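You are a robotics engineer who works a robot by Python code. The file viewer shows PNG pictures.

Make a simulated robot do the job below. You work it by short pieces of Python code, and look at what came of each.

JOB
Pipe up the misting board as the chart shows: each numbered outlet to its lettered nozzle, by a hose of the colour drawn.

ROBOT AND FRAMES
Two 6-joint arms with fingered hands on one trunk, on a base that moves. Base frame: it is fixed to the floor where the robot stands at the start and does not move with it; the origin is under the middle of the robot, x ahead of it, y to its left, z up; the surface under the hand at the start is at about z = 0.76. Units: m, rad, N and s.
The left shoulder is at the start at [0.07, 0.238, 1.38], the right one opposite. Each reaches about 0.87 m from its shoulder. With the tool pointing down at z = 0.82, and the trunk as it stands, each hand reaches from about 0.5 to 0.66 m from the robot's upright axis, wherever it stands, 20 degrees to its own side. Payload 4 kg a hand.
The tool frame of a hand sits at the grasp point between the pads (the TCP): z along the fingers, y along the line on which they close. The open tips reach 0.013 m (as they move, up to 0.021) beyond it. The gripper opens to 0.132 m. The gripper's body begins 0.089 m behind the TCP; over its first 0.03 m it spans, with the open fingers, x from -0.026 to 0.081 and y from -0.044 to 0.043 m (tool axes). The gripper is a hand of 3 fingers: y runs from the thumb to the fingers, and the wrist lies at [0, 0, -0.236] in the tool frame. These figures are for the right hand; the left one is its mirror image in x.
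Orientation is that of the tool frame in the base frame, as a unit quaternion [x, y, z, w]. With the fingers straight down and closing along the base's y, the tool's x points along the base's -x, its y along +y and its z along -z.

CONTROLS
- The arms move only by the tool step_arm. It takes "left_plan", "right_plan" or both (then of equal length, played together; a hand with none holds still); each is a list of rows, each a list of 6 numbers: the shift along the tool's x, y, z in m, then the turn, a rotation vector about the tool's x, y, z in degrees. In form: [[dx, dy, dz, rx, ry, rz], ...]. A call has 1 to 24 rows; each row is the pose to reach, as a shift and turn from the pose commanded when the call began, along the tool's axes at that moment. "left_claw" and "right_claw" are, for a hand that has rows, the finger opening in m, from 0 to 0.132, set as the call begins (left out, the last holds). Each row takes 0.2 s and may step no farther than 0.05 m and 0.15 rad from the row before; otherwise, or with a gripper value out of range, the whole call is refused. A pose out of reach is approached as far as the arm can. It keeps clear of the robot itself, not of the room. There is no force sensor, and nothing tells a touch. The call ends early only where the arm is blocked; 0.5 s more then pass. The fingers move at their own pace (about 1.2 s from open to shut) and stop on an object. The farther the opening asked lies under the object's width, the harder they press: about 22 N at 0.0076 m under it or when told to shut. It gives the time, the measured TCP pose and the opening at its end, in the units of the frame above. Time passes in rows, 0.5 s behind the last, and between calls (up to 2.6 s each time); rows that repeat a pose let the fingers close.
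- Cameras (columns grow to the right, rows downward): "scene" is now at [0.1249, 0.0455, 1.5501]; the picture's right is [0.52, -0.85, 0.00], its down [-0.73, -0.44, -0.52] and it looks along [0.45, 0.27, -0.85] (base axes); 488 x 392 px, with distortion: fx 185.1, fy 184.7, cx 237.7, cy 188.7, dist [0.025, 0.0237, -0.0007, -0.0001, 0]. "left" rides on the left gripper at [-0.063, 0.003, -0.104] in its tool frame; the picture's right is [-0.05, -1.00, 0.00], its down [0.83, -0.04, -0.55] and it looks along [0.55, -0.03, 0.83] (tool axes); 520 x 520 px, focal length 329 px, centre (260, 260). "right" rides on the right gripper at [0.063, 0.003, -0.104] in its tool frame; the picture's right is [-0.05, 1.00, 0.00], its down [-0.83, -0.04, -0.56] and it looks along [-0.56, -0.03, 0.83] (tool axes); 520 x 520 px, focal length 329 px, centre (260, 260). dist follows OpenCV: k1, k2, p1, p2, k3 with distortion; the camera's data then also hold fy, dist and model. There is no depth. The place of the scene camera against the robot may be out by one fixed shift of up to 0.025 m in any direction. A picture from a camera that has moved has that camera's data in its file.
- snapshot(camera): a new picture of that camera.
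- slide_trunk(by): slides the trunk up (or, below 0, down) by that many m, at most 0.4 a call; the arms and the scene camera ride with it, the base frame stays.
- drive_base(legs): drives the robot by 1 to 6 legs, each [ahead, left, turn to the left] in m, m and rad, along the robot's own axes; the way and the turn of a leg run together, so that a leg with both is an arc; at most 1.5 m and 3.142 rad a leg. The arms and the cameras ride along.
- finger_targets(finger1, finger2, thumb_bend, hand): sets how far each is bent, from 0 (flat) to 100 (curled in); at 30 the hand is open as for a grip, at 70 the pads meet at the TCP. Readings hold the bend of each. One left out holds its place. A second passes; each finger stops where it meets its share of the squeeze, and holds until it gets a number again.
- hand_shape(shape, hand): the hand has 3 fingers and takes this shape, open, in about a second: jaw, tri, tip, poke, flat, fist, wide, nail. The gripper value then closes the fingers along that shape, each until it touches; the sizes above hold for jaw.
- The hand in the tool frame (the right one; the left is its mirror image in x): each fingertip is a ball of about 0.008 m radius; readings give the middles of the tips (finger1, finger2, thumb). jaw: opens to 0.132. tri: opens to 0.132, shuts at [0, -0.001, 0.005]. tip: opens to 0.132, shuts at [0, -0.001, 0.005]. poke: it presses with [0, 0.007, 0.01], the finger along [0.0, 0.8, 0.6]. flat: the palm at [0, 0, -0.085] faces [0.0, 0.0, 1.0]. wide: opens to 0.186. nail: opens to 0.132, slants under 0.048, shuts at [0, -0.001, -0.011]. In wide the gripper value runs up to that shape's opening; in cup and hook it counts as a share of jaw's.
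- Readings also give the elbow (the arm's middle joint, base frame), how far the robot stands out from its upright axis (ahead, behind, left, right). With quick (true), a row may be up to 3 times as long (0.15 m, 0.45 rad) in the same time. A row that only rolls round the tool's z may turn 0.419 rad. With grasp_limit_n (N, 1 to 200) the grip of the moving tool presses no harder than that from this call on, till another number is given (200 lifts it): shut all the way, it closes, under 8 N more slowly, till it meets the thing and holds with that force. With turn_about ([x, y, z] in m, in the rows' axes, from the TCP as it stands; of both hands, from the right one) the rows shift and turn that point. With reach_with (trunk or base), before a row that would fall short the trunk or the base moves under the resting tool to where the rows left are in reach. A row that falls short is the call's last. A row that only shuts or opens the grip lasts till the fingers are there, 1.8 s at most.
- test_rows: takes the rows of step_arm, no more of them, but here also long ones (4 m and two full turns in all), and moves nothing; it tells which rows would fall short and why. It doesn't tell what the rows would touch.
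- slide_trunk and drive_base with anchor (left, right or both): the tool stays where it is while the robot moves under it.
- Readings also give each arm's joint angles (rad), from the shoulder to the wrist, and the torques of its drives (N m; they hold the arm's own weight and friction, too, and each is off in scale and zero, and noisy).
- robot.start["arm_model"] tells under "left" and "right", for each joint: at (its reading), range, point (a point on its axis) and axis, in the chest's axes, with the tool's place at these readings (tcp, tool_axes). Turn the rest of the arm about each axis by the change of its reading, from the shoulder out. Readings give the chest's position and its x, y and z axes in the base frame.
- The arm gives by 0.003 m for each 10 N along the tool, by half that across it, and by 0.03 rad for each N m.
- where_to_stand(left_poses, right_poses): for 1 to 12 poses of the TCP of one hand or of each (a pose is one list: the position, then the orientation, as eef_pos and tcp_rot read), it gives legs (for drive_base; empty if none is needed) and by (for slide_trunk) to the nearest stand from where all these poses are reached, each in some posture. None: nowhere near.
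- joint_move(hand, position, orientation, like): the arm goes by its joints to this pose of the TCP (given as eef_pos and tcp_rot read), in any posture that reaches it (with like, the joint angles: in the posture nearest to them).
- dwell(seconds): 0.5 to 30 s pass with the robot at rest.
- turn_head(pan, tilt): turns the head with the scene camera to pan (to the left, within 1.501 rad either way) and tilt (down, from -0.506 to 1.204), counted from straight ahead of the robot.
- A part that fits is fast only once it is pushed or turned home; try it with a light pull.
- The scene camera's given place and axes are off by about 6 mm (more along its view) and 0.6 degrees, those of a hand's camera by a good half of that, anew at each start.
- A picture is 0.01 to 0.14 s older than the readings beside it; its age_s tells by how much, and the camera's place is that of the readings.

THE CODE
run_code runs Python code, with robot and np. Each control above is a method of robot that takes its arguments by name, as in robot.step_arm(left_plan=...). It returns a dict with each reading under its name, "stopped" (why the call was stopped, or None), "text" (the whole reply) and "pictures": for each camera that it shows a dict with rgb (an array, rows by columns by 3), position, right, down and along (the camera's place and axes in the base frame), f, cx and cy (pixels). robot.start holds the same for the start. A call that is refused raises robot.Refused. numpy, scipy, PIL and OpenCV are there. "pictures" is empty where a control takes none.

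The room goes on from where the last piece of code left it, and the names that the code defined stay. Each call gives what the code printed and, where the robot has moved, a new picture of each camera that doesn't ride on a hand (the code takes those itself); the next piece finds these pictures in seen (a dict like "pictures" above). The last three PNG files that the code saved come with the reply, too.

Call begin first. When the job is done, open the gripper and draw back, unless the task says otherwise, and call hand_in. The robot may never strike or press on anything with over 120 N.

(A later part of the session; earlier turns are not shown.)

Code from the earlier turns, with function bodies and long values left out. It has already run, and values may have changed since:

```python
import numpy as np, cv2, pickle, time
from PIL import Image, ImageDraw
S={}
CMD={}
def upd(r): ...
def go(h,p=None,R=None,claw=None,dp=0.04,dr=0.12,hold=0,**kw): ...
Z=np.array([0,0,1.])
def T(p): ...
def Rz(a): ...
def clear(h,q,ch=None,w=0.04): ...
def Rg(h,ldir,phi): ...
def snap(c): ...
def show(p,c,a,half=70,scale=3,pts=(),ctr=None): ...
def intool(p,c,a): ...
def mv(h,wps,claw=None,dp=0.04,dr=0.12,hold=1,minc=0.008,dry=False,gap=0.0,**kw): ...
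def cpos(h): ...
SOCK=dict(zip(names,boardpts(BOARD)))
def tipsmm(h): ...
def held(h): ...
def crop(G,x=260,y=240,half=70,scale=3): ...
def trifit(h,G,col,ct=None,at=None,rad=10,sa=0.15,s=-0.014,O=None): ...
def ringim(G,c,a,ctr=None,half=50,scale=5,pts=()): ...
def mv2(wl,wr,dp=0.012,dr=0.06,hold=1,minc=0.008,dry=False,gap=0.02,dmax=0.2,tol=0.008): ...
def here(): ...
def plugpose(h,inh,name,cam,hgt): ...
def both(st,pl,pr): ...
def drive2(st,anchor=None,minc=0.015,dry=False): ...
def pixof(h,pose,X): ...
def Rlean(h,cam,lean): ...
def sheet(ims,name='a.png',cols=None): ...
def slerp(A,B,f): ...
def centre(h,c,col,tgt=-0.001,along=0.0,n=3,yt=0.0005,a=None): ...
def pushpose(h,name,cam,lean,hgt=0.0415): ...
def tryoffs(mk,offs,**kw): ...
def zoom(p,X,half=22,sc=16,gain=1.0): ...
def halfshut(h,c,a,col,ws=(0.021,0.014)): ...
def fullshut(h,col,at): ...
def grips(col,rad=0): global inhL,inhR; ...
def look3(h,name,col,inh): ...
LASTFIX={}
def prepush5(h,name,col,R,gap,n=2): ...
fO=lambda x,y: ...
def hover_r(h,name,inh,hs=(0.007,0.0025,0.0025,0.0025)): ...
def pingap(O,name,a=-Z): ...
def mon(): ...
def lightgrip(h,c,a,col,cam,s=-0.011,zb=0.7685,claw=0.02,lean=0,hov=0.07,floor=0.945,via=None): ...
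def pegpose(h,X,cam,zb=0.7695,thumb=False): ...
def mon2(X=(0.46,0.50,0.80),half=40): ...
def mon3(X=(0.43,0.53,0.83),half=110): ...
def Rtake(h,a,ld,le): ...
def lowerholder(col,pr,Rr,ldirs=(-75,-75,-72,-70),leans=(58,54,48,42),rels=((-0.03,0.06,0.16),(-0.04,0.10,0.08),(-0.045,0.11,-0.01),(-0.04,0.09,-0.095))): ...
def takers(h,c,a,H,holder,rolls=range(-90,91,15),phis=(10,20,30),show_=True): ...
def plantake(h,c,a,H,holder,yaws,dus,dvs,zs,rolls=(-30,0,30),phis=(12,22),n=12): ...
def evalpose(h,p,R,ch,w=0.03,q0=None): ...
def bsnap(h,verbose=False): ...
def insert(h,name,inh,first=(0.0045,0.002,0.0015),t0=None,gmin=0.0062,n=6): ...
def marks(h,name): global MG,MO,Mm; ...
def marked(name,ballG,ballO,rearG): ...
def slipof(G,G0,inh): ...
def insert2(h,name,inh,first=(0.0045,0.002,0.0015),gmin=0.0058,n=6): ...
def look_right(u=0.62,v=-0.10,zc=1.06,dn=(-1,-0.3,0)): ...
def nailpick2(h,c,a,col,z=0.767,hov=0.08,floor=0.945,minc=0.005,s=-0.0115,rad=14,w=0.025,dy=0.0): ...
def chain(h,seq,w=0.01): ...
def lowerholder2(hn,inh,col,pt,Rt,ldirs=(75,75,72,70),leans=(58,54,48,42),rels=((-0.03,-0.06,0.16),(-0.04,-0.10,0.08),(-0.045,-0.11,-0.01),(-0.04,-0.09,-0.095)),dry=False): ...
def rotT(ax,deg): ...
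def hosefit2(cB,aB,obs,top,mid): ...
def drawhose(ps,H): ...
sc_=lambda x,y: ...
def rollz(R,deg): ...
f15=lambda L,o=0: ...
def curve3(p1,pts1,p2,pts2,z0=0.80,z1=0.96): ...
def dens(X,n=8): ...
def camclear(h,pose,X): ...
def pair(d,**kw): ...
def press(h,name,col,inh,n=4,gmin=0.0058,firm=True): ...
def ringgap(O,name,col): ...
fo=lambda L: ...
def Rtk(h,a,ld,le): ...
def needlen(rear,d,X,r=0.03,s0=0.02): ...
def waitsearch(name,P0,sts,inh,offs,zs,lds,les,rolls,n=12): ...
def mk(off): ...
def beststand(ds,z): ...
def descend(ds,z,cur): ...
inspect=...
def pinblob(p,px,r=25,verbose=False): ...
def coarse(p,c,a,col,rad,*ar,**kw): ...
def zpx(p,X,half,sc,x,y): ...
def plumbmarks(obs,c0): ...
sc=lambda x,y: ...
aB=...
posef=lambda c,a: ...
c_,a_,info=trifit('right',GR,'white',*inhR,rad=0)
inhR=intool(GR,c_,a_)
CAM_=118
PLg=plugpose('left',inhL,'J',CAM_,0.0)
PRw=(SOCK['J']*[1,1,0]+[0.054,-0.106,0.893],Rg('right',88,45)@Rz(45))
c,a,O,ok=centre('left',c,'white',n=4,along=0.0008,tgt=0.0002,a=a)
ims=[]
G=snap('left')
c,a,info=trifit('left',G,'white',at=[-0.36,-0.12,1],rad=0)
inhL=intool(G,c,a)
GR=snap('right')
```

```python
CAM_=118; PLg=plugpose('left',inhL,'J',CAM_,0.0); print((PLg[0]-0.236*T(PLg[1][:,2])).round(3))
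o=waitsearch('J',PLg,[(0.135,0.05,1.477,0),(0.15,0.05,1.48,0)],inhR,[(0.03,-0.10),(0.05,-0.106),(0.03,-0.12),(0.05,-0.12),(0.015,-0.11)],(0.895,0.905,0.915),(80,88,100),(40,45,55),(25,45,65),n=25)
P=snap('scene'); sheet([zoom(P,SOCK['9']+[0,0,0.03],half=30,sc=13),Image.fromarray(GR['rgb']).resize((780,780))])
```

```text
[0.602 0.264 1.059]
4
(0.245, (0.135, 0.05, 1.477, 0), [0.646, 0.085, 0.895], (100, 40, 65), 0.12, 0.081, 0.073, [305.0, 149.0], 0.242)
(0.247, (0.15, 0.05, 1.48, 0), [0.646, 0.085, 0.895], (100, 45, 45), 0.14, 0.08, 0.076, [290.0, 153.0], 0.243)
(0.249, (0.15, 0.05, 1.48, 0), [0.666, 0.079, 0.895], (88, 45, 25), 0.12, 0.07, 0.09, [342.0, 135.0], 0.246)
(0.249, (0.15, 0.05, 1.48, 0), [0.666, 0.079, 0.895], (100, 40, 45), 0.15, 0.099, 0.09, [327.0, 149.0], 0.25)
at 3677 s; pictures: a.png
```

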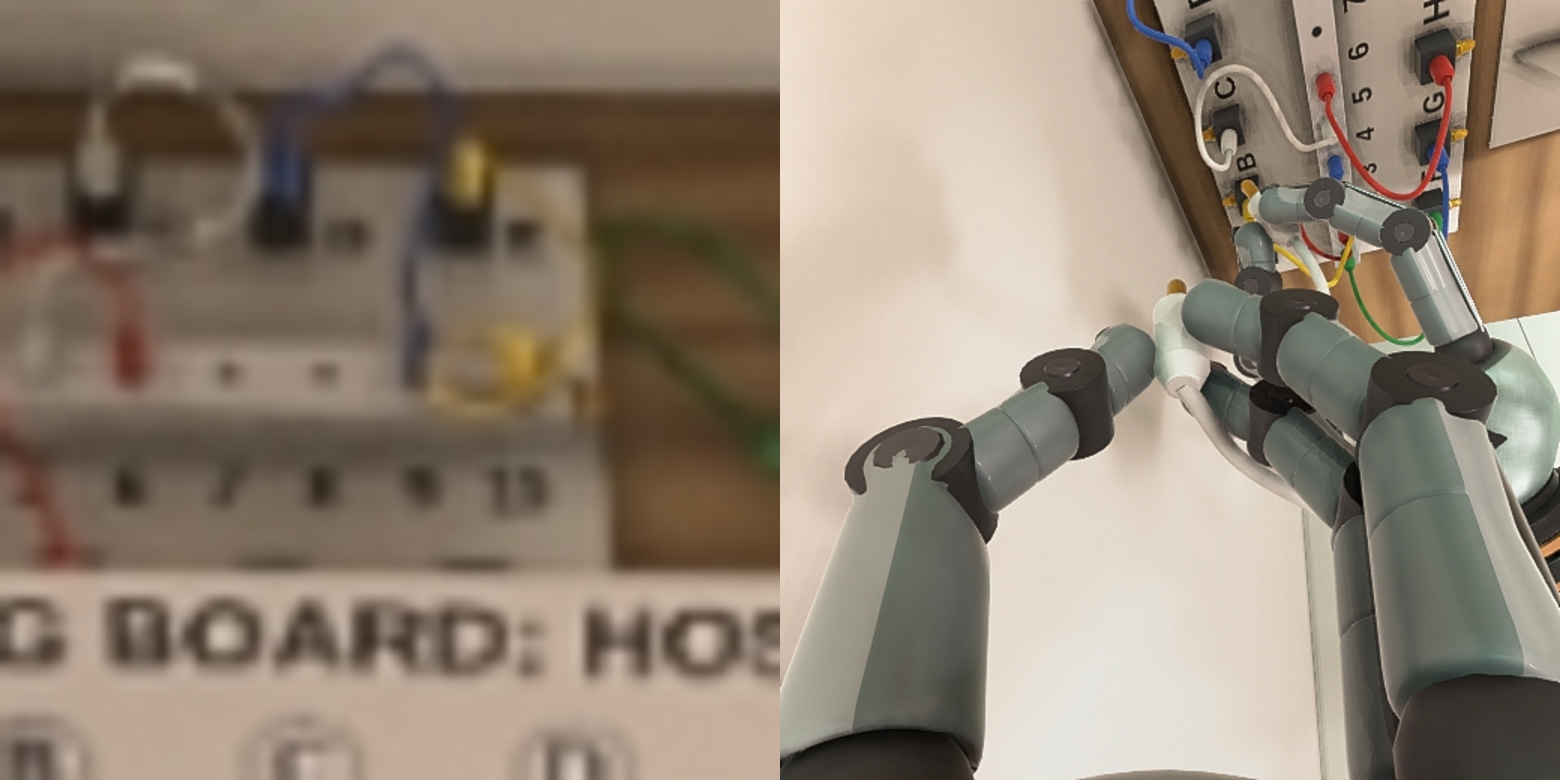

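```python
ST=(0.145,0.05,1.48,0); PRw=(np.array([0.664,0.079,0.897]),Rg('right',93,43)@Rz(42)); both(ST,PLg,PRw); print(pixof('right',PRw,SOCK['J']+[0,0,0.012]))
sh=np.array([here()[0]-ST[0],here()[1]-ST[1],here()[2]-ST[2]]); pl0,pr0=cpos('left'),cpos('right'); Rl0,Rr0=CMD['left'][1],CMD['right'][1]
def mk(off):
    l=PLg[0]+sh+off; r=PRw[0]+sh+off; fs=[((0.3,0.55,0.3),0.25),((0.7,0.9,0.65),0.6),((1,1,1),1)]
    return [(pl0+(l-pl0)*np.array(f),slerp(Rl0,PLg[1],t)) for f,t in fs],[(pr0+(r-pr0)*np.array([t,t*0.6+0.4*(t==1),t]),slerp(Rr0,PRw[1],t)) for f,t in fs]
wl,wr=tryoffs(mk,[(0.12,-0.01,0.21),(0.13,0.0,0.22),(0.14,-0.01,0.21),(0.11,0.0,0.19)],dmax=0.17); print(wl[-1][0],wr[-1][0]); ims=[]
for a_,b_ in zip(wl,wr):
    mv2([a_],[b_],dp=0.009,dr=0.05,hold=1,dmax=0.17); ims+=grips('white',rad=0)+[crop(snap('scene'),232,200,40,6.5)]
sheet([i.resize((460,460)) for i in ims],cols=3)
```

```text
(0.145, 0.05, 1.48, 0) True L ([0.2, -0.05, 0.0, 1.09, 0.3, -1.24, -2.74], 0.21, 0.016, 'chart') R ([0.54, -0.18, 0.0, 0.59, 0.65, -1.19, -2.63], 0.13, 0.081, 'chart') gap 0.089 d 0.133
(array([329., 129.]), 0.247)
left err 0.0000 margin 0.13 clear 0.098 chart q [ 0.54 -0.07  0.    1.27  0.27 -1.73 -2.56]
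right err 0.0000 margin 0.18 clear 0.077 wall q [ 0.87 -0.17  0.    0.73  0.64 -1.55 -2.33]
gap 0.089 max dist 0.170 rows 16
left err 0.0000 margin 0.14 clear 0.112 chart q [ 0.58 -0.05  0.    1.24  0.29 -1.74 -2.56]
right err 0.0000 margin 0.18 clear 0.077 wall q [ 0.94 -0.18  0.    0.63  0.64 -1.51 -2.34]
gap 0.089 max dist 0.174 rows 17
left err 0.0000 margin 0.14 clear 0.112 wall q [ 0.61 -0.07  0.    1.16  0.27 -1.68 -2.57]
right err 0.0000 margin 0.18 clear 0.076 wall q [ 1.03 -0.16  0.    0.43  0.67 -1.43 -2.41]
gap 0.089 max dist 0.170 rows 16
[0.6734 0.2896 1.0496] [0.7192 0.1806 1.1102]
left 35.2 [-4.9  1.2 16.5] [-0.379 -0.075  0.922] -0.013 [ 11.7  10.6 -11.8]
right 27.0 [ 3.7  3.1 20.7] [ 0.225 -0.014  0.974] -0.0167 [ 11.5  10.9 -10.5]
left 33.9 [-5.2  1.  16. ] [-0.416 -0.1    0.904] -0.0126 [ 10.6  10.6 -11. ]
right 22.7 [ 3.4  3.  20.7] [ 0.204 -0.017  0.979] -0.0165 [ 11.5  10.9 -10.5]
left 24.0 [-4.3  1.1 17.2] [-0.318 -0.038  0.947] -0.0134 [ 10.6  10.6 -11. ]
right 31.6 [ 3.8  3.1 20.1] [ 0.238 -0.022  0.971] -0.0161 [ 11.5  10.9 -10.5]
at 3690 s; pictures: scene, a.png
```

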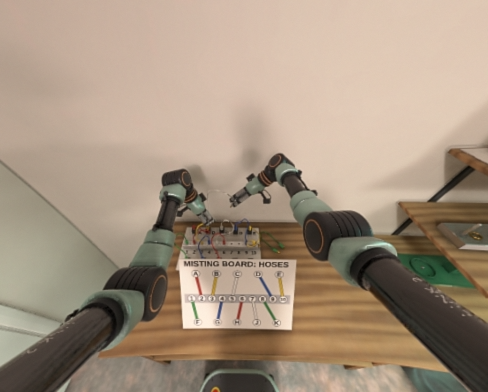

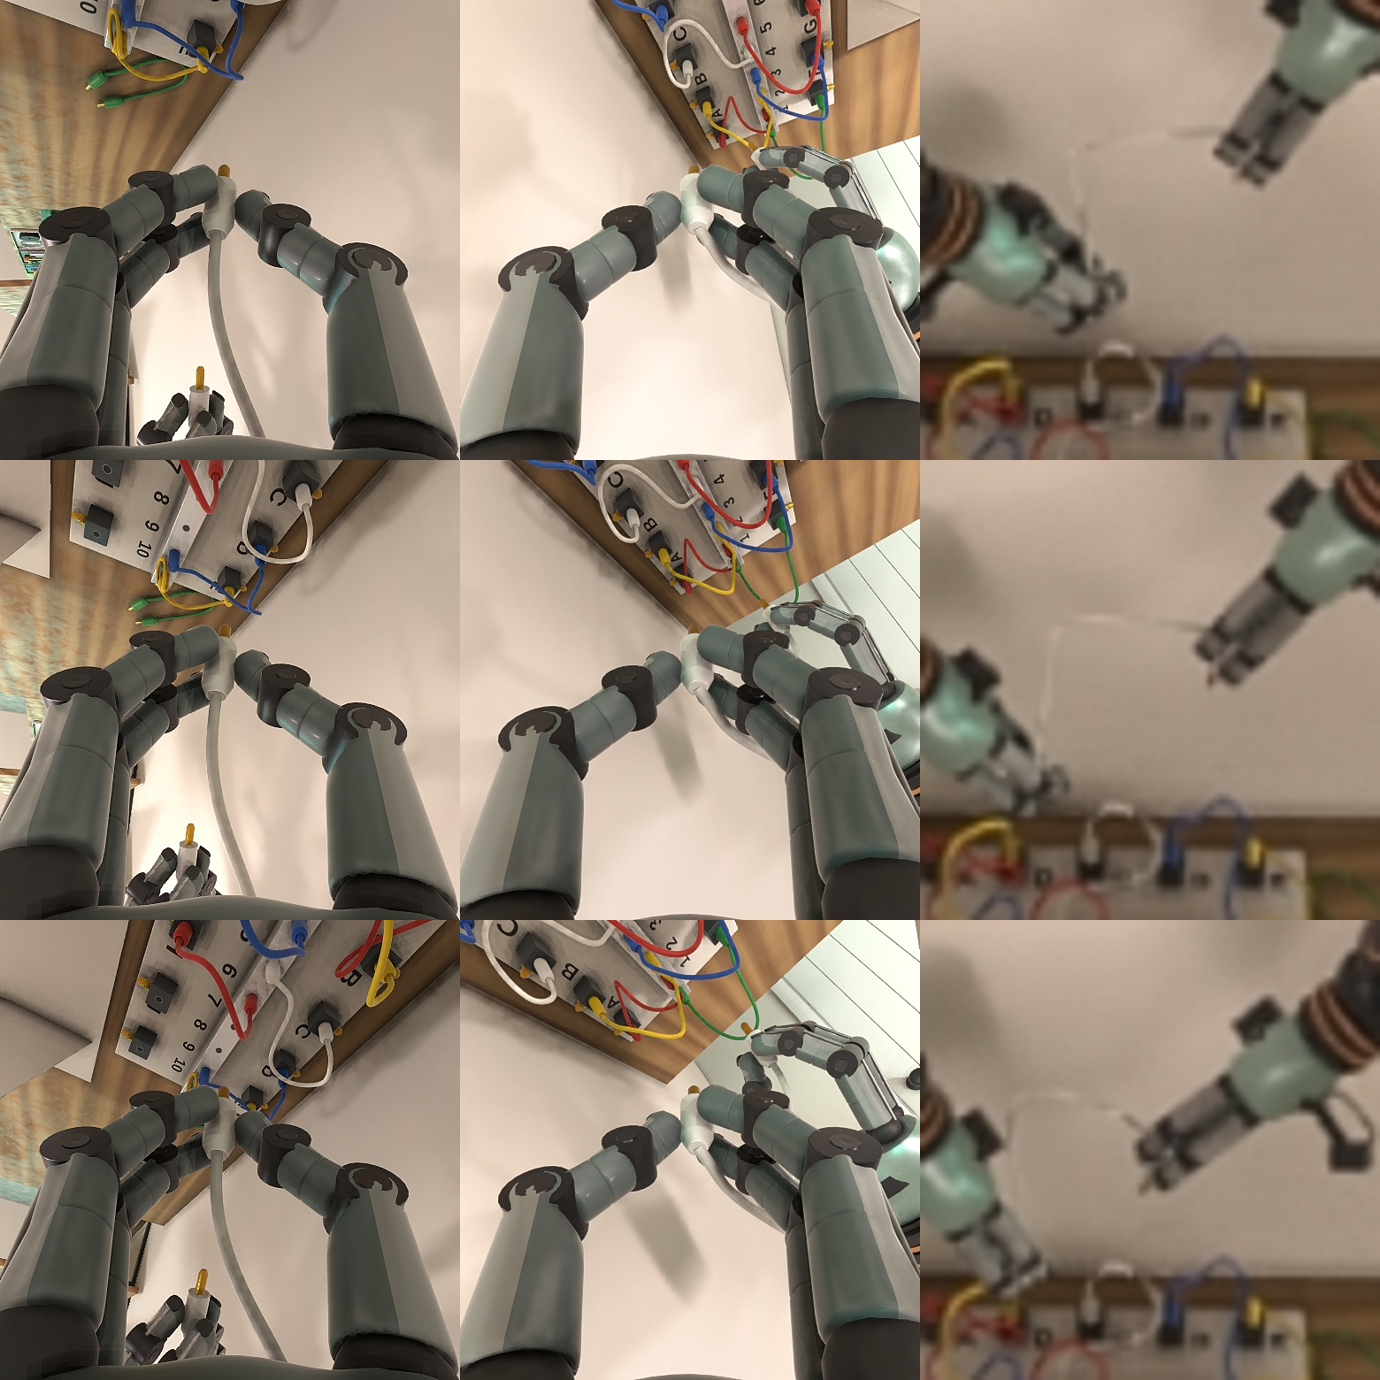

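```python
drive2((0.07,0.05,1.485,0)); print(cpos('left'),cpos('right'))
PLg=plugpose('left',inhL,'J',CAM_,0.0); print(PLg[0],inhL)
cur=np.array([0.035,-0.012,0.16]); pair(cur,dp=0.012,dr=0.04,hold=0); drive2((0.105,0.045,1.485,0),anchor='both')
cur=np.array([0.018,-0.012,0.09]); pair(cur,dp=0.012,dr=0.04,hold=0)
cur=descend([(0.011,-0.011,0.06),(0.006,-0.008,0.035)],1.48,cur)
TARGET='J'; G=bsnap('left'); O=bsnap('right'); c,a,info=trifit('left',G,'white',*inhL,rad=0,O=O); print(info,a,G['holes'],O['holes'])
sheet([Image.fromarray(G['rgb']),Image.fromarray(O['rgb']),ringim(O,c,a,half=36,scale=7),ringim(G,c,a,half=52,scale=5)],cols=2); print(trifit('right',O,'white',*inhR,rad=0)[2])
```

```text
at [0.069 0.049 1.483 0.   ]
[0.685  0.1782 1.0504] [0.7305 0.0698 1.1085]
[0.6171 0.1874 0.8366] (array([-0.0043,  0.0011,  0.0172]), array([-0.3178, -0.0378,  0.9474]))
at [ 0.107  0.041  1.484 -0.115]
stand [ 0.107  0.049  1.48  -0.115] 0.168
at [ 0.107  0.051  1.482 -0.286]
stand [ 0.119  0.059  1.48  -0.286] 0.154
at [ 0.116  0.063  1.484 -0.229]
{'n': [59, 26], 'med': 0.28, 'score': 64.2, 's': -0.0121, 'ct': array([-3.1,  2.2, 16.2]), 'at': array([-0.249, -0.034,  0.968])} [ 0.0283 -0.0644 -0.9975] ['7', '8', 'J'] ['7', '8', 'J']
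{'n': [35], 'med': 0.25, 'score': 28.4, 's': -0.0162, 'ct': array([ 3.6,  3.1, 20.3]), 'at': array([ 0.227, -0.018,  0.974])}
at 3711 s; pictures: scene, a.png
```

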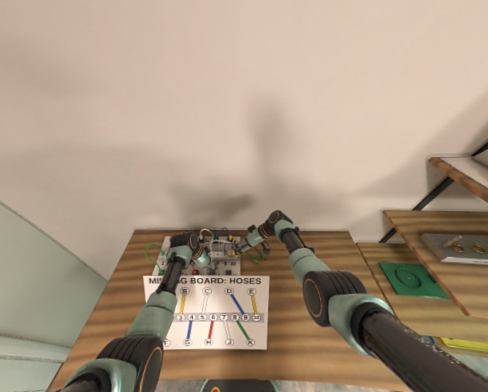

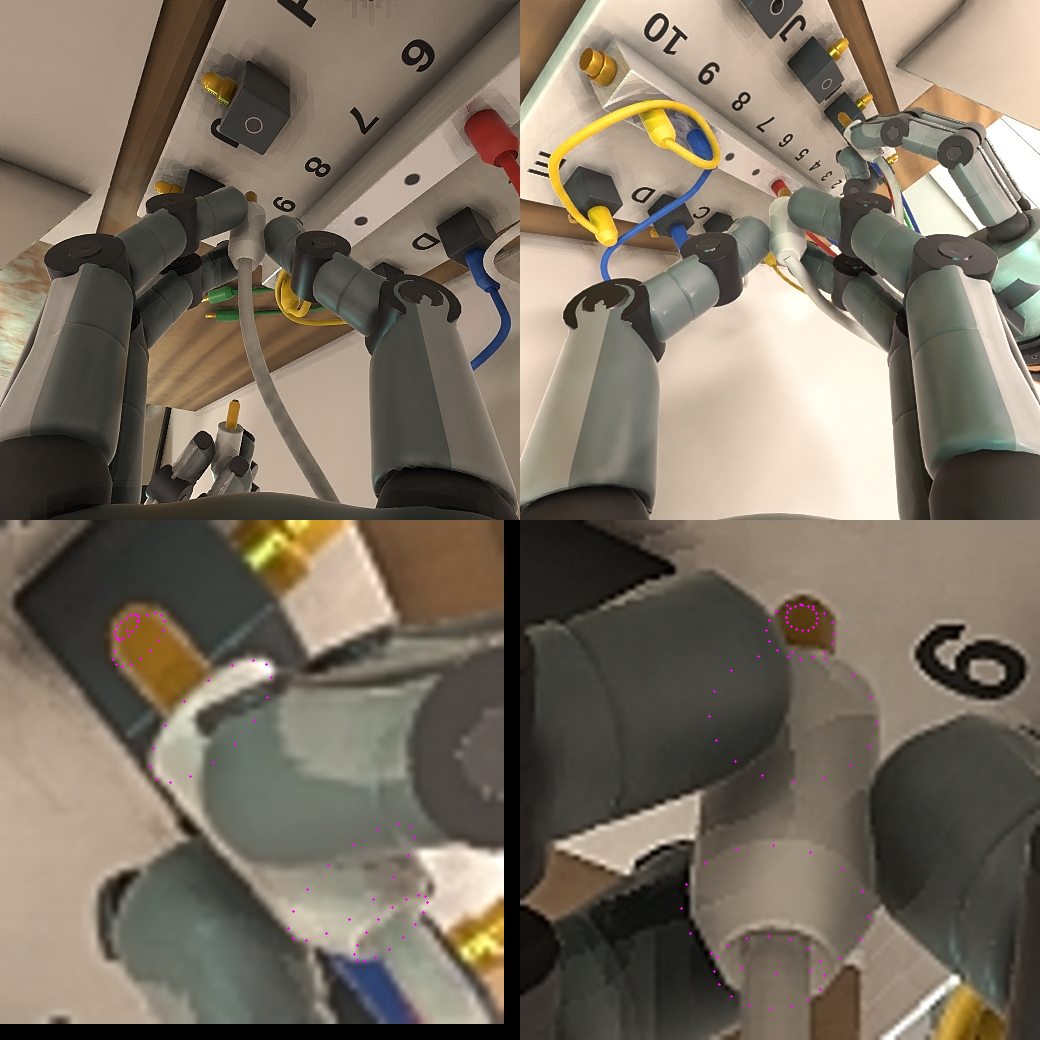

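```python
inhL=intool(G,c,a); PLg=plugpose('left',inhL,'J',CAM_,0.0); print((PLg[0]-0.236*T(PLg[1][:,2])).round(3))
cur=descend([(0.0,0.0,0.012)],1.475,cur); both(tuple(np.round(here(),3).tolist()),(PLg[0]-[0,0,0.012],PLg[1]),(cpos('right'),PRw[1])); both(tuple(np.round(here(),3).tolist()),pushpose('left','J',CAM_,0,0.022),(cpos('right'),PRw[1]))
LASTFIX.clear(); c,a,inh2,ims,O,G=look3('left','J','white',inhL); print(G['holes'],O['holes']); sheet(ims+[Image.fromarray(G['rgb']),Image.fromarray(O['rgb'])],'b.png',cols=2); marks('left','J')
```

```text
[0.598 0.243 1.064]
stand [ 0.128  0.054  1.475 -0.229] 0.14
at [ 0.132  0.052  1.477 -0.344]
(0.132, 0.052, 1.477, -0.344) True L ([0.24, -0.08, 0.0, 1.03, 0.17, -1.18, -2.69], 0.17, 0.01, 'chart') R ([0.58, -0.18, 0.0, 0.58, 0.64, -1.22, -2.61], 0.14, 0.087, 'chart') gap 0.09 d 0.146
(0.132, 0.052, 1.477, -0.344) True L ([0.32, -0.19, 0.0, 0.94, -0.18, -1.27, -2.53], 0.07, 0.032, 'chart') R ([0.58, -0.18, 0.0, 0.58, 0.64, -1.22, -2.61], 0.14, 0.087, 'chart') gap 0.063 d 0.14
tip [-1.3 -3.4  9.5] tilt 1.9 [-0.004 -0.033 -0.999] inh [-3.   1.9 17. ] [-0.22 -0.01  0.97] t-cmd [-1.7 -2.8 -1.8] 52.8 2 4
['7', 'J'] ['7', '8', 'J', 'K']
at 3722 s; pictures: scene, b.png, a.png
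```

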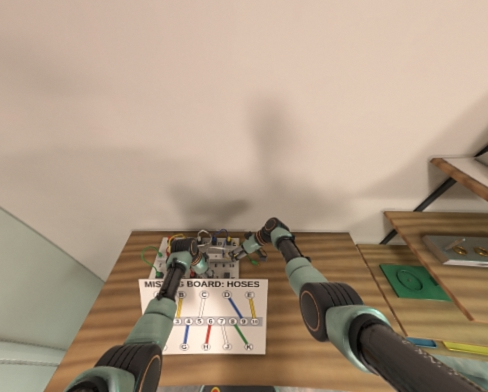

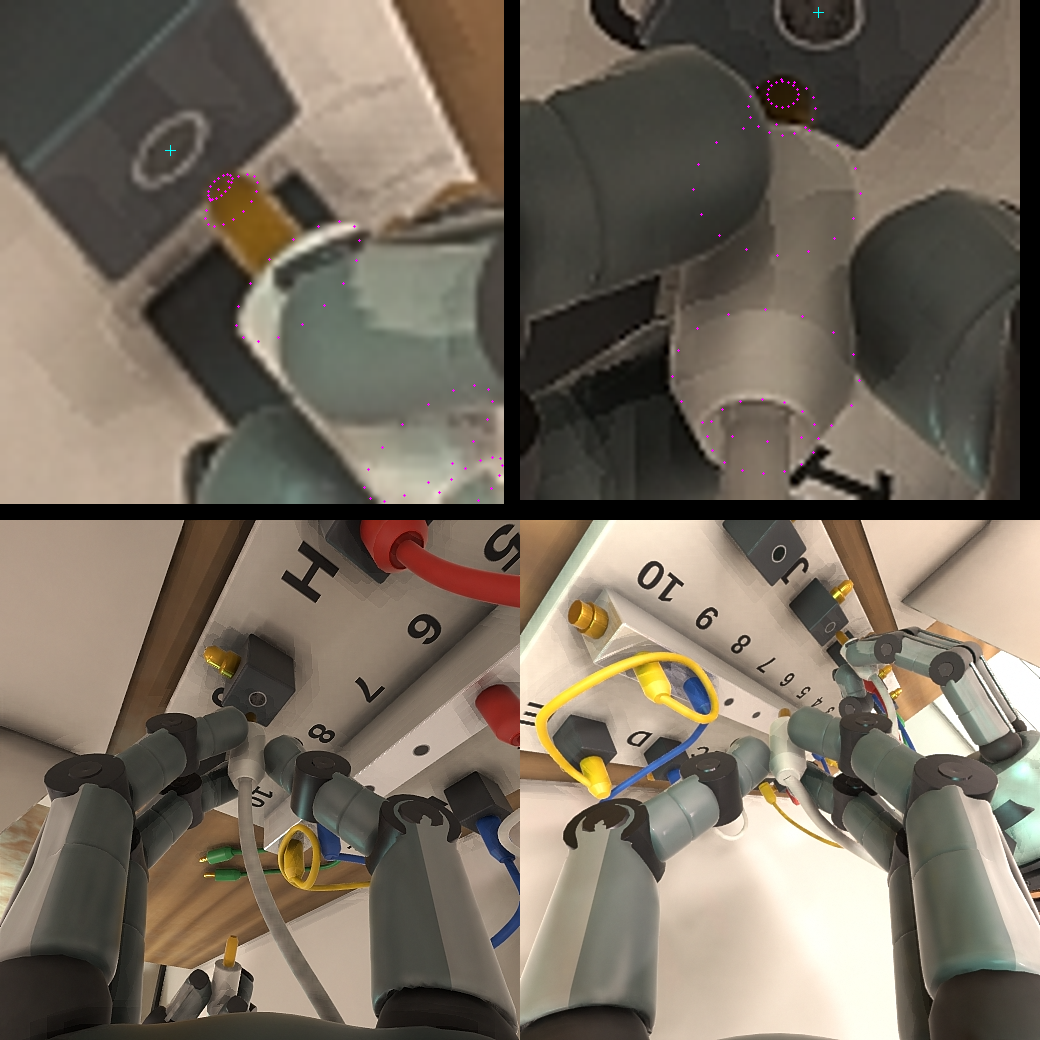

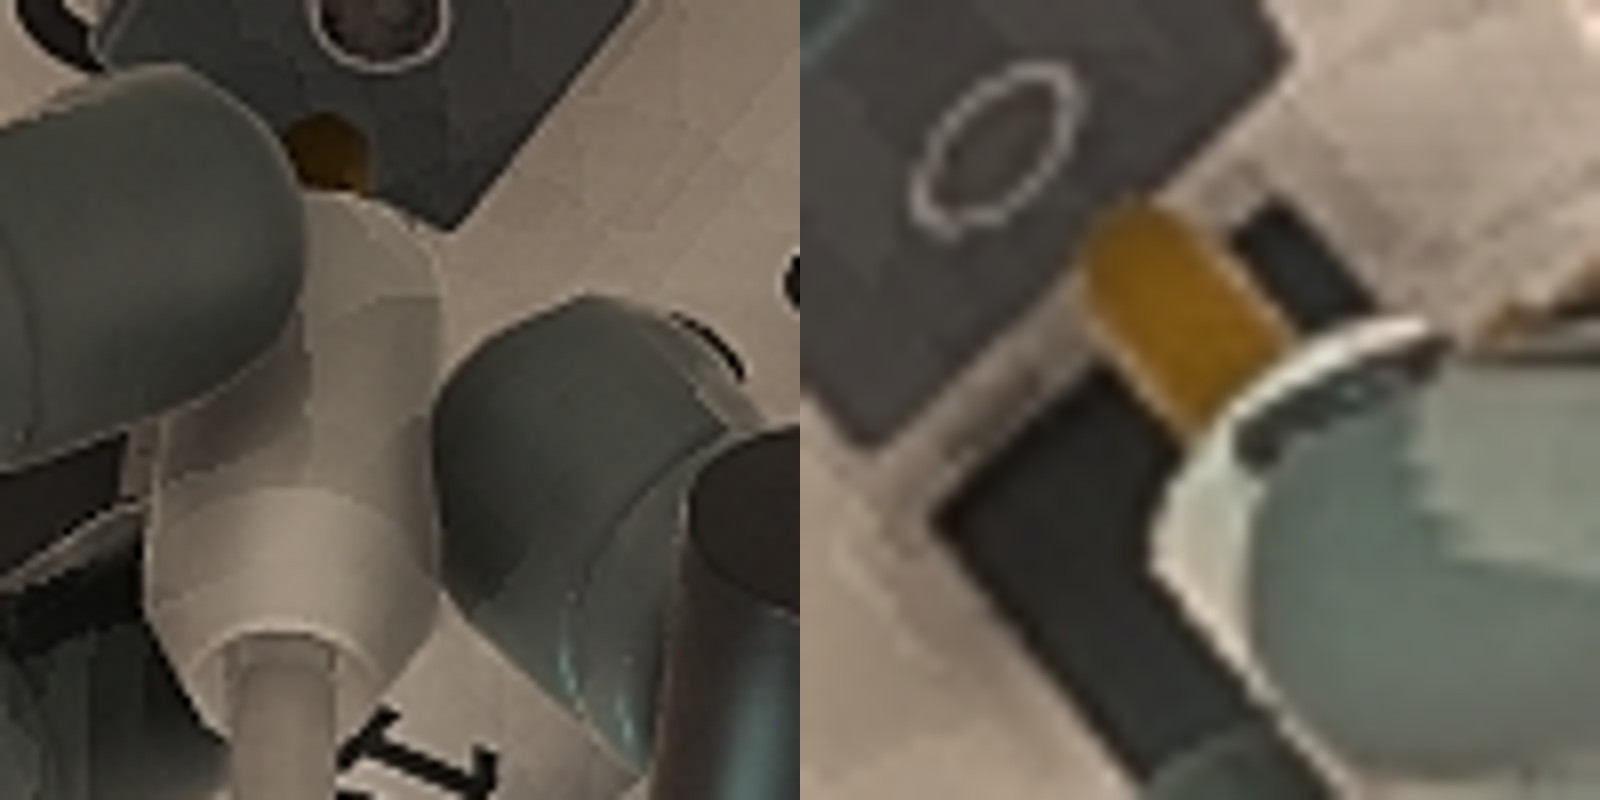

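```python
c,a,inh3=marked('J',(324,156),(1144,262),(283,690)); print(inh2)
st=tuple(np.round(here(),3).tolist())
for cam in (108,113,118):
    P0=plugpose('left',inh3,'J',cam,-0.010)
    for s_ in (st,(st[0]-0.012,st[1]+0.008,st[2],0),(st[0]-0.012,st[1]+0.008,1.485,0)):
        print(cam,end=' '); both(s_,P0,(cpos('right'),PRw[1]))
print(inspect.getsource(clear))
```

```text
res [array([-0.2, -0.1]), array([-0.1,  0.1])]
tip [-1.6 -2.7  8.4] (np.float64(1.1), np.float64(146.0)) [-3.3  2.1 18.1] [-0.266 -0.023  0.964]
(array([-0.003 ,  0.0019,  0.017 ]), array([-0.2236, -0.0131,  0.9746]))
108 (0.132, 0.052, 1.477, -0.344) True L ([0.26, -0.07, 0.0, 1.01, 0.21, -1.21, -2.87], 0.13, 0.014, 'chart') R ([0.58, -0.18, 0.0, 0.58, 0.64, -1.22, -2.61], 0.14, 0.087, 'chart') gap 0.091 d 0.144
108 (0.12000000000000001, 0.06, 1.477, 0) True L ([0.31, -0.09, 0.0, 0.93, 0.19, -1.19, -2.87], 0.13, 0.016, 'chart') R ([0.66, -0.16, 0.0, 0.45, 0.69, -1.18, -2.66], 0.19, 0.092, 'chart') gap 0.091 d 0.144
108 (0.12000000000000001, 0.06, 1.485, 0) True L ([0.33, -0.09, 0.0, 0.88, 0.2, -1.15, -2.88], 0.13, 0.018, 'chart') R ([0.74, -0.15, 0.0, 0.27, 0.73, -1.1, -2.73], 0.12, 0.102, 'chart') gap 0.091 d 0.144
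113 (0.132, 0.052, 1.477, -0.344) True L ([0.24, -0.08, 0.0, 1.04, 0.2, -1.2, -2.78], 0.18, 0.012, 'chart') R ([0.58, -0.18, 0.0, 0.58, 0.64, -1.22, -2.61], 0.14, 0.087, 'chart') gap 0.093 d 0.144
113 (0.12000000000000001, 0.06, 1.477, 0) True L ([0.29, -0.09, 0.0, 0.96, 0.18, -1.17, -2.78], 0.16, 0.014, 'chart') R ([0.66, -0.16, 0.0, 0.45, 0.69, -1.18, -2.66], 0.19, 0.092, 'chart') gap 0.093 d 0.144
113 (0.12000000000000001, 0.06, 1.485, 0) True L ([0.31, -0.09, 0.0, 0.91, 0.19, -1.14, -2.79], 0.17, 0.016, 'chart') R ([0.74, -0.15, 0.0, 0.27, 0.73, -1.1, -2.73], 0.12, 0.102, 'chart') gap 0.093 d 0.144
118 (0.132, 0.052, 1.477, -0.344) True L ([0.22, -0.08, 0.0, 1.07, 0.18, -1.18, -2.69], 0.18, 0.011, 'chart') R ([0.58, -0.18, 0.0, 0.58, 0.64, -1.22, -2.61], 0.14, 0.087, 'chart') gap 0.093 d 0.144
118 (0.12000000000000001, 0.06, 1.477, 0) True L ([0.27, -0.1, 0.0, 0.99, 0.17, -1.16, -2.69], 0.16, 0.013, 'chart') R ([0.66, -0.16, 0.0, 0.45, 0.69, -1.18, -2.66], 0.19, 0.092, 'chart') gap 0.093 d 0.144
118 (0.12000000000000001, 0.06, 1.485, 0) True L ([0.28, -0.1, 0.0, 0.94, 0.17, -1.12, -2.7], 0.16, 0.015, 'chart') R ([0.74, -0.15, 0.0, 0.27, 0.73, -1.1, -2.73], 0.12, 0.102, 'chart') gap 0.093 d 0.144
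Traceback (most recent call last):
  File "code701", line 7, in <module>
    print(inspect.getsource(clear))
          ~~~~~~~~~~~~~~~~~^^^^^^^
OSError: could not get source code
at 3722 s; pictures: none, as the robot has not moved
```

```python
drive2((st[0]-0.010,st[1]+0.006,st[2],st[3]),anchor='both'); inhL=inh3; CAM_=114
P0=plugpose('left',inhL,'J',CAM_,0.012); mv('left',[(cpos('left')+[0,0,0.002],P0[1])],dp=0.004,dr=0.03,hold=2,minc=0.003)
c,a,ims=hover_r('left','J',inhL,hs=(0.006,0.0025,0.0025,0.0025)); sheet(ims,'b.png'); marks('left','J')
```

```text
at [ 0.123  0.058  1.476 -0.286]
tip [ 0.  -0.   6.1] 0.2 ['7', 'J']
tip [0.  0.2 2.8] 0.2 ['7', 'arc']
at 3733 s; pictures: scene, b.png, a.png
```

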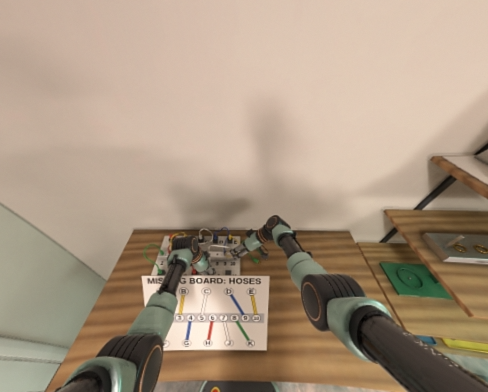

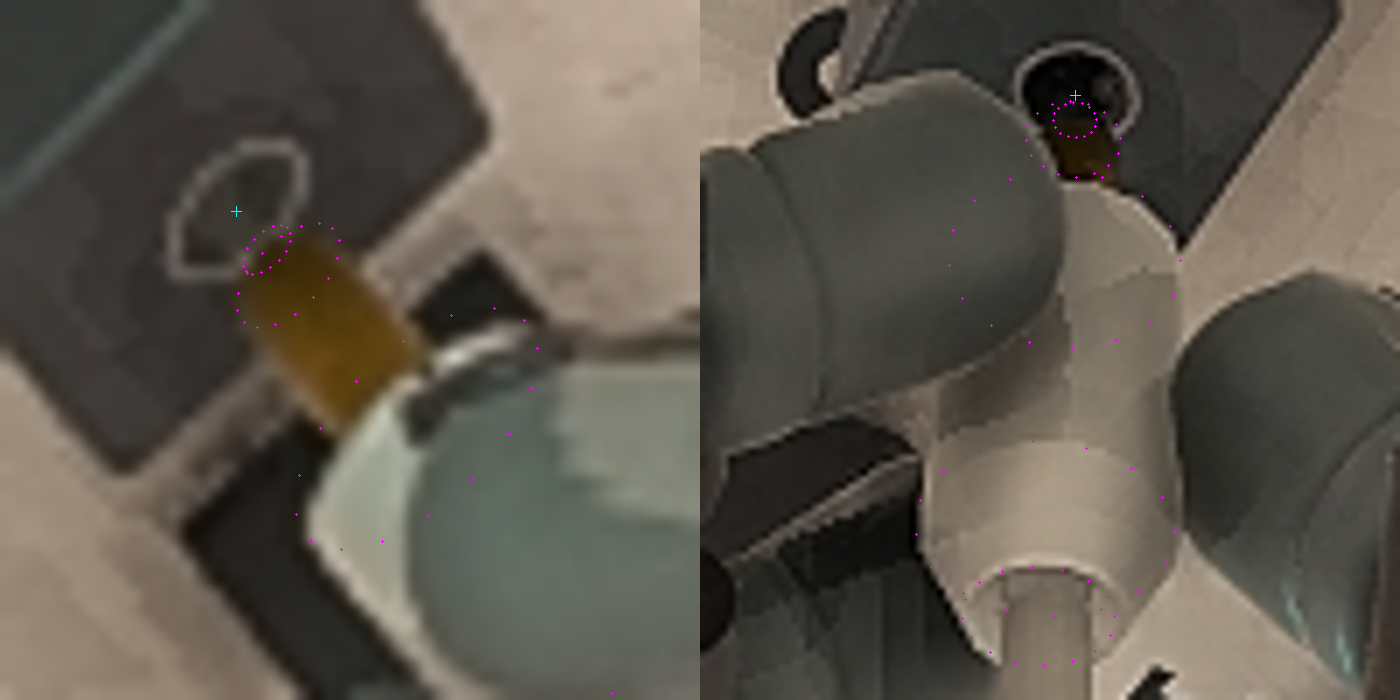

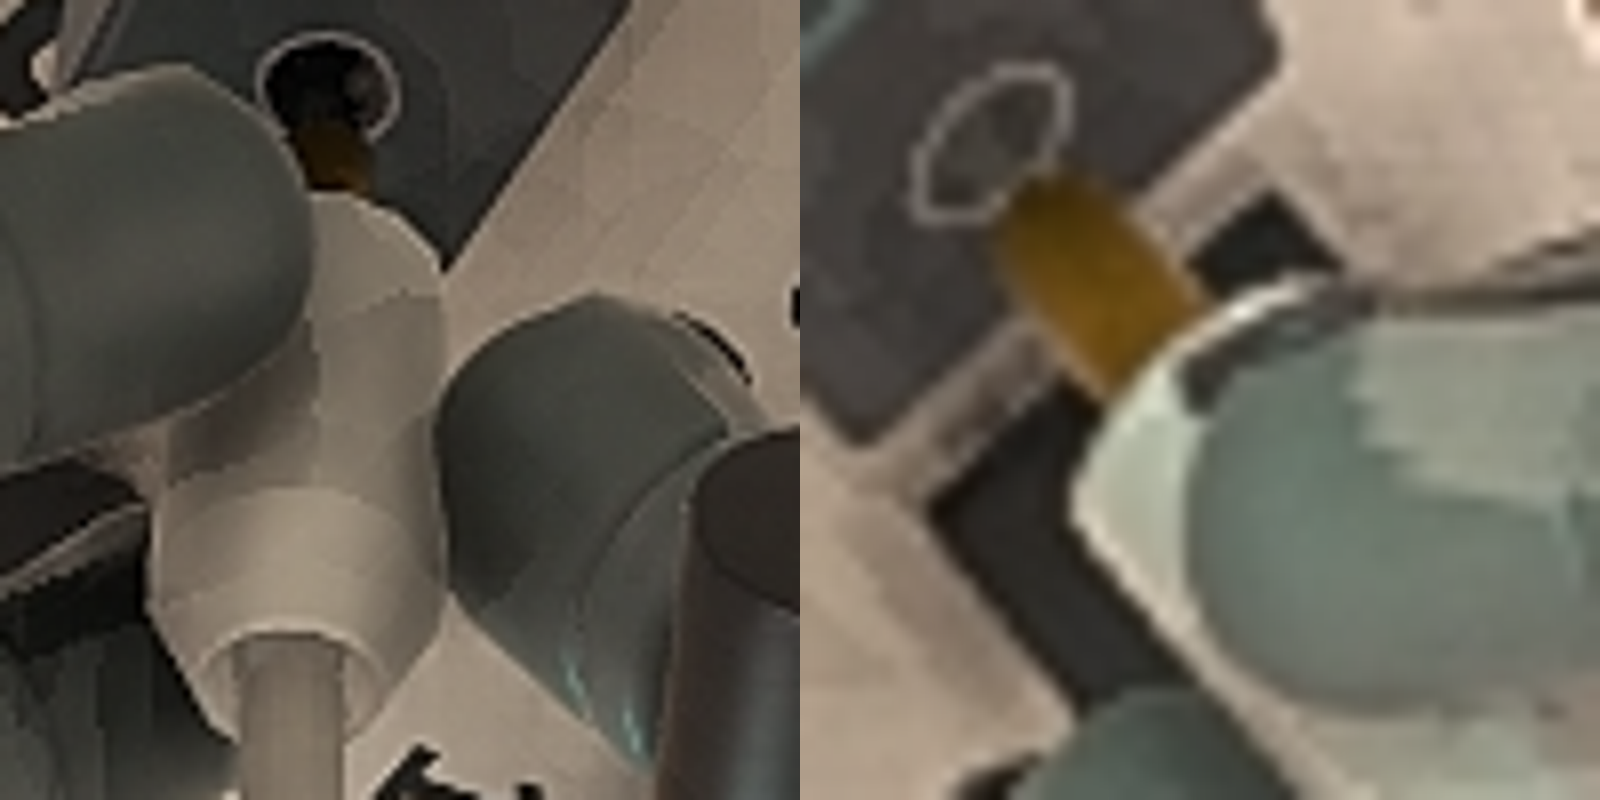

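```python
c,a,inh3=marked('J',(331,156),(1058,236),(290,690)); e=c+0.0138*a-SOCK['J']
if np.linalg.norm(e[:2])<0.0009:
    inhL=inh3; g,ims=insert('left','J',inhL,gmin=0.0056); sheet(ims,cols=4)
```

```text
res [array([-0.2, -0.1]), array([-0.1,  0.2])]
tip [0.3 0.2 2.7] (np.float64(0.3), np.float64(27.0)) [-3.3  1.7 18.1] [-0.267 -0.025  0.963]
start 18.7
gap 13.7 (0.75) rigid [-0.5  1.2 12.4] tq 6.18 [ 10.6   9.6 -11. ] ['7', 'arc']
gap 11.7 (0.72) rigid [-1.5  1.2 11.7] tq 5.74 [ 10.6   9.6 -11. ] ['7', 'arc']
gap 10.9 (0.71) rigid [-0.9  0.2  8.3] tq 5.1 [ 10.6   9.6 -10.9] ['7', 'arc']
firm [[-12.2, 9.9, 4.7], [11.7, 9.6, 5.2], [-0.6, -10.3, 3.1]]
gap 9.7 (0.71) rigid [-1.   0.7  7.7] tq 4.47 [  9.9   9.1 -10.3] ['7', 'arc']
gap 9.3 (0.70) rigid [-0.9  0.6  6.7] tq 3.79 [ 9.9  9.1 -8.7] ['7', 'arc']
gap 6.9 (0.66) rigid [-0.6 -0.2  4.2] tq 4.43 [ 9.9  9.1 -8.7] ['7']
gap 6.5 (0.61) rigid [-0.7  0.1  4. ] tq 3.99 [ 9.9  9.1 -8.7] ['7']
gap 5.9 (0.63) rigid [-0.7  0.1  3.6] tq 3.29 [ 9.9  9.1 -8.7] ['7']
gap 5.3 (0.45) rigid [-0.8  0.1  3.1] tq 2.9 [ 9.9  9.1 -8.7] ['7']
at 3748 s; pictures: scene, a.png
```

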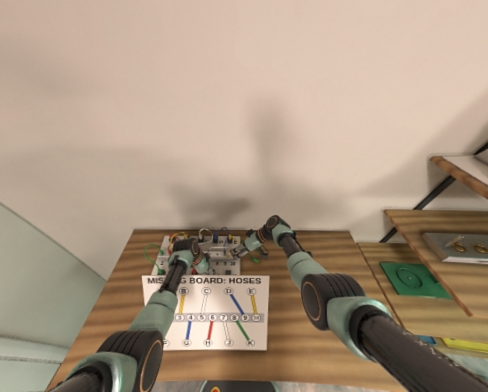

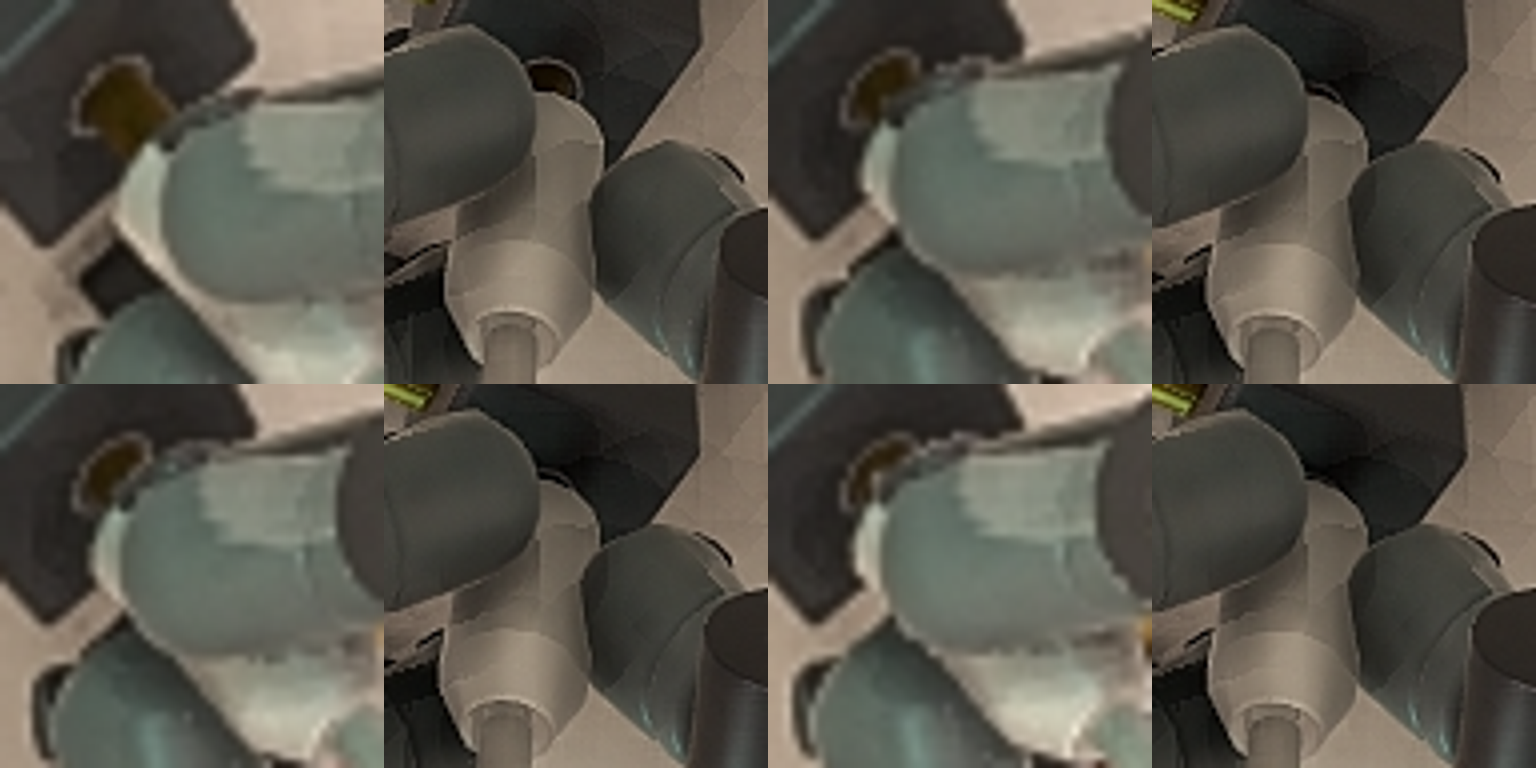

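```python
TARGET=None
mv('left',[(cpos('left')+[0,0,0.0012],None)],dp=0.002,hold=1,minc=0.003); go('left',claw=0.02,hold=2,grasp_limit_n=200)
mv('left',[(cpos('left')+[0,0,0.012],None)],dp=0.006,hold=1,minc=0.003); O=bsnap('right'); G=bsnap('left'); print(pingap(O,'J'),ringgap(O,'J','white'))
im0=[ringim(O,SOCK['J']+[0,0,0.0045],-Z,half=31,scale=8),ringim(G,SOCK['J']+[0,0,0.0045],-Z,half=50,scale=5)]
sheet(im0)
im0+=prepush5('left','J','white',Rlean('left',116,-3),0.0045); O=bsnap('right'); im0+=[zoom(O,SOCK['J']+[0,0,0.025],half=39,sc=5)]; sheet(im0,cols=3)
```

```text
(np.float64(0.005294855827657714), np.float64(0.5966684890497128)) 0.005694855827657715
left err 0.0000 margin 0.07 clear 0.020 chart armgap 0.072 q [ 0.3  -0.19  0.    1.04 -0.14 -1.32 -2.6 ]
Traceback (most recent call last):
  File "code705", line 6, in <module>
    im0+=prepush5('left','J','white',Rlean('left',116,-3),0.0045); O=bsnap('right'); im0+=[zoom(O,SOCK['J']+[0,0,0.025],half=39,sc=5)]; sheet(im0,cols=3)
         ~~~~~~~~^^^^^^^^^^^^^^^^^^^^^^^^^^^^^^^^^^^^^^^^^^^^^^^^
  File "code460", line 10, in prepush5
    mv(h,[(np.r_[cpos(h)[:2],max(cpos(h)[2],tcp[2]-0.008)],None),(tcp,R)],dp=0.005,dr=0.05,hold=2,minc=0.003)
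    ~~^^^^^^^^^^^^^^^^^^^^^^^^^^^^^^^^^^^^^^^^^^^^^^^^^^^^^^^^^^^^^^^^^^^^^^^^^^^^^^^^^^^^^^^^^^^^^^^^^^^^^^^
Stop: plan refused
at 3751 s; pictures: scene, a.png
```

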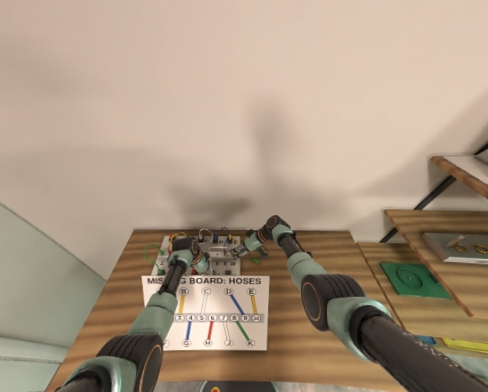

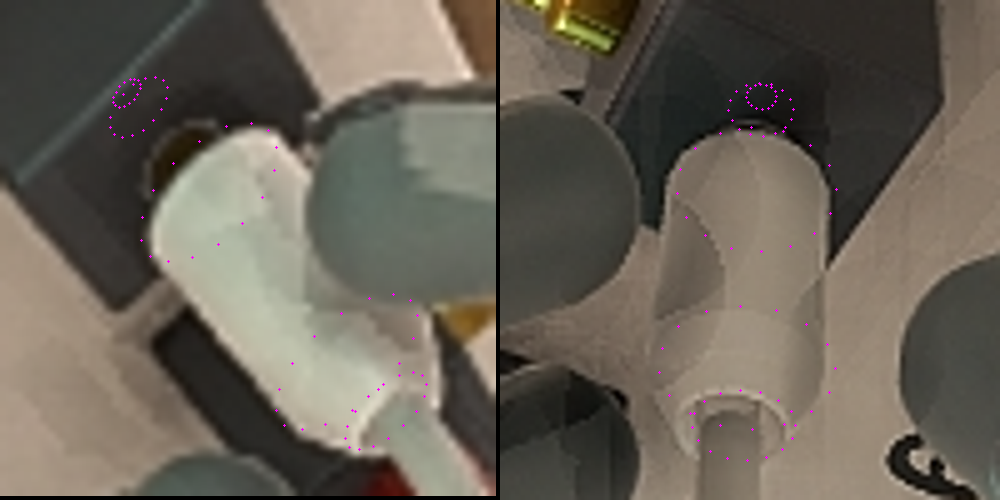

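```python
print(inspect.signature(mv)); st=tuple(np.round(here(),3).tolist())
for lean in (-3,0):
  for s_ in (st,(st[0],st[1]-0.012,st[2],st[3]),(st[0],st[1]-0.02,st[2]-0.005,st[3]),(st[0]+0.008,st[1]-0.016,st[2],st[3])):
    print(lean,end=' '); both(s_,pushpose('left','J',116,lean,0.03),(cpos('right'),PRw[1]))
```

```text
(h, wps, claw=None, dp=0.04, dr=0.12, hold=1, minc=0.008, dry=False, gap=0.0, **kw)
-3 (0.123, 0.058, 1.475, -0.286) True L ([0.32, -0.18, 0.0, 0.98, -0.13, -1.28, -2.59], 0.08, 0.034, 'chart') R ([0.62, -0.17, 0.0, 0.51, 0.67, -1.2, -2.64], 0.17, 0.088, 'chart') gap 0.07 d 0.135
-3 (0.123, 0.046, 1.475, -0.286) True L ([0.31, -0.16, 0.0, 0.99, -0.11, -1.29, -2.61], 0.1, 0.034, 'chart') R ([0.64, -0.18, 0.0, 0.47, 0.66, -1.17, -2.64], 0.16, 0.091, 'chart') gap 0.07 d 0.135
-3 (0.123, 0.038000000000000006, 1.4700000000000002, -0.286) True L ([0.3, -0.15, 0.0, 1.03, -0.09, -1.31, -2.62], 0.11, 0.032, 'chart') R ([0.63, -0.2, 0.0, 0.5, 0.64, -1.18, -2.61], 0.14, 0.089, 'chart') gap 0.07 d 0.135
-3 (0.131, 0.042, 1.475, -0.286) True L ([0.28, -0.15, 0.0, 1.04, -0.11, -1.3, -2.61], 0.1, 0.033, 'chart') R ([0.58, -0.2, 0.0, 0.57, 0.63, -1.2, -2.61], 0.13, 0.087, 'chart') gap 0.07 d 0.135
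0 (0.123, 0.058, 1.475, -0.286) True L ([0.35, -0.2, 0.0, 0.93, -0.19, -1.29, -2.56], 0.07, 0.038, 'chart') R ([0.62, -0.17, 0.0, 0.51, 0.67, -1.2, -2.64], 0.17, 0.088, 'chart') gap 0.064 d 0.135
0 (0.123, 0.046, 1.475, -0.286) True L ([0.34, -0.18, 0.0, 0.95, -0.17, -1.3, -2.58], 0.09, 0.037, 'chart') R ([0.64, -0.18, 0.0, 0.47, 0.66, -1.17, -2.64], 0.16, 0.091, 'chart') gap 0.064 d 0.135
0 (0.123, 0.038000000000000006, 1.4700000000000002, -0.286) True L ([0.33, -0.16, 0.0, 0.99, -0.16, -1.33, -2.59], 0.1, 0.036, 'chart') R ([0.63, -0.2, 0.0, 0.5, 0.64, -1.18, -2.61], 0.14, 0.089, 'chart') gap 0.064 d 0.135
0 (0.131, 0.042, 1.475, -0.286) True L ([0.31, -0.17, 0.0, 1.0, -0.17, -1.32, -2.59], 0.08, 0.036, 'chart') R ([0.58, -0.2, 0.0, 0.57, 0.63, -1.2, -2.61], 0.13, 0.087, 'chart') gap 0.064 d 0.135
at 3751 s; pictures: none, as the robot has not moved
```

```python
go('left',claw=0.032,hold=1); mv('left',[(cpos('left')+[0,0,0.006],None)],dp=0.006,hold=0,minc=0.003)
drive2((st[0],st[1]-0.021,1.472,st[3]),anchor='both'); go('left',claw=0.022,hold=1)
im0=prepush5('left','J','white',Rlean('left',116,-3),0.005); O=bsnap('right'); im0+=[zoom(O,SOCK['J']+[0,0,0.025],half=39,sc=5)]; sheet(im0,cols=3)
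```

```text
at [ 0.126  0.041  1.476 -0.344]
off [1.2 1.4 0.5] 43.8
off [-0.1  0.2  0.7] 46.2
tips [[-11.5, 6.2, 3.6], [12.1, 6.7, 4.9], [0.9, -7.3, 2.5]]
at 3760 s; pictures: scene, a.png
```

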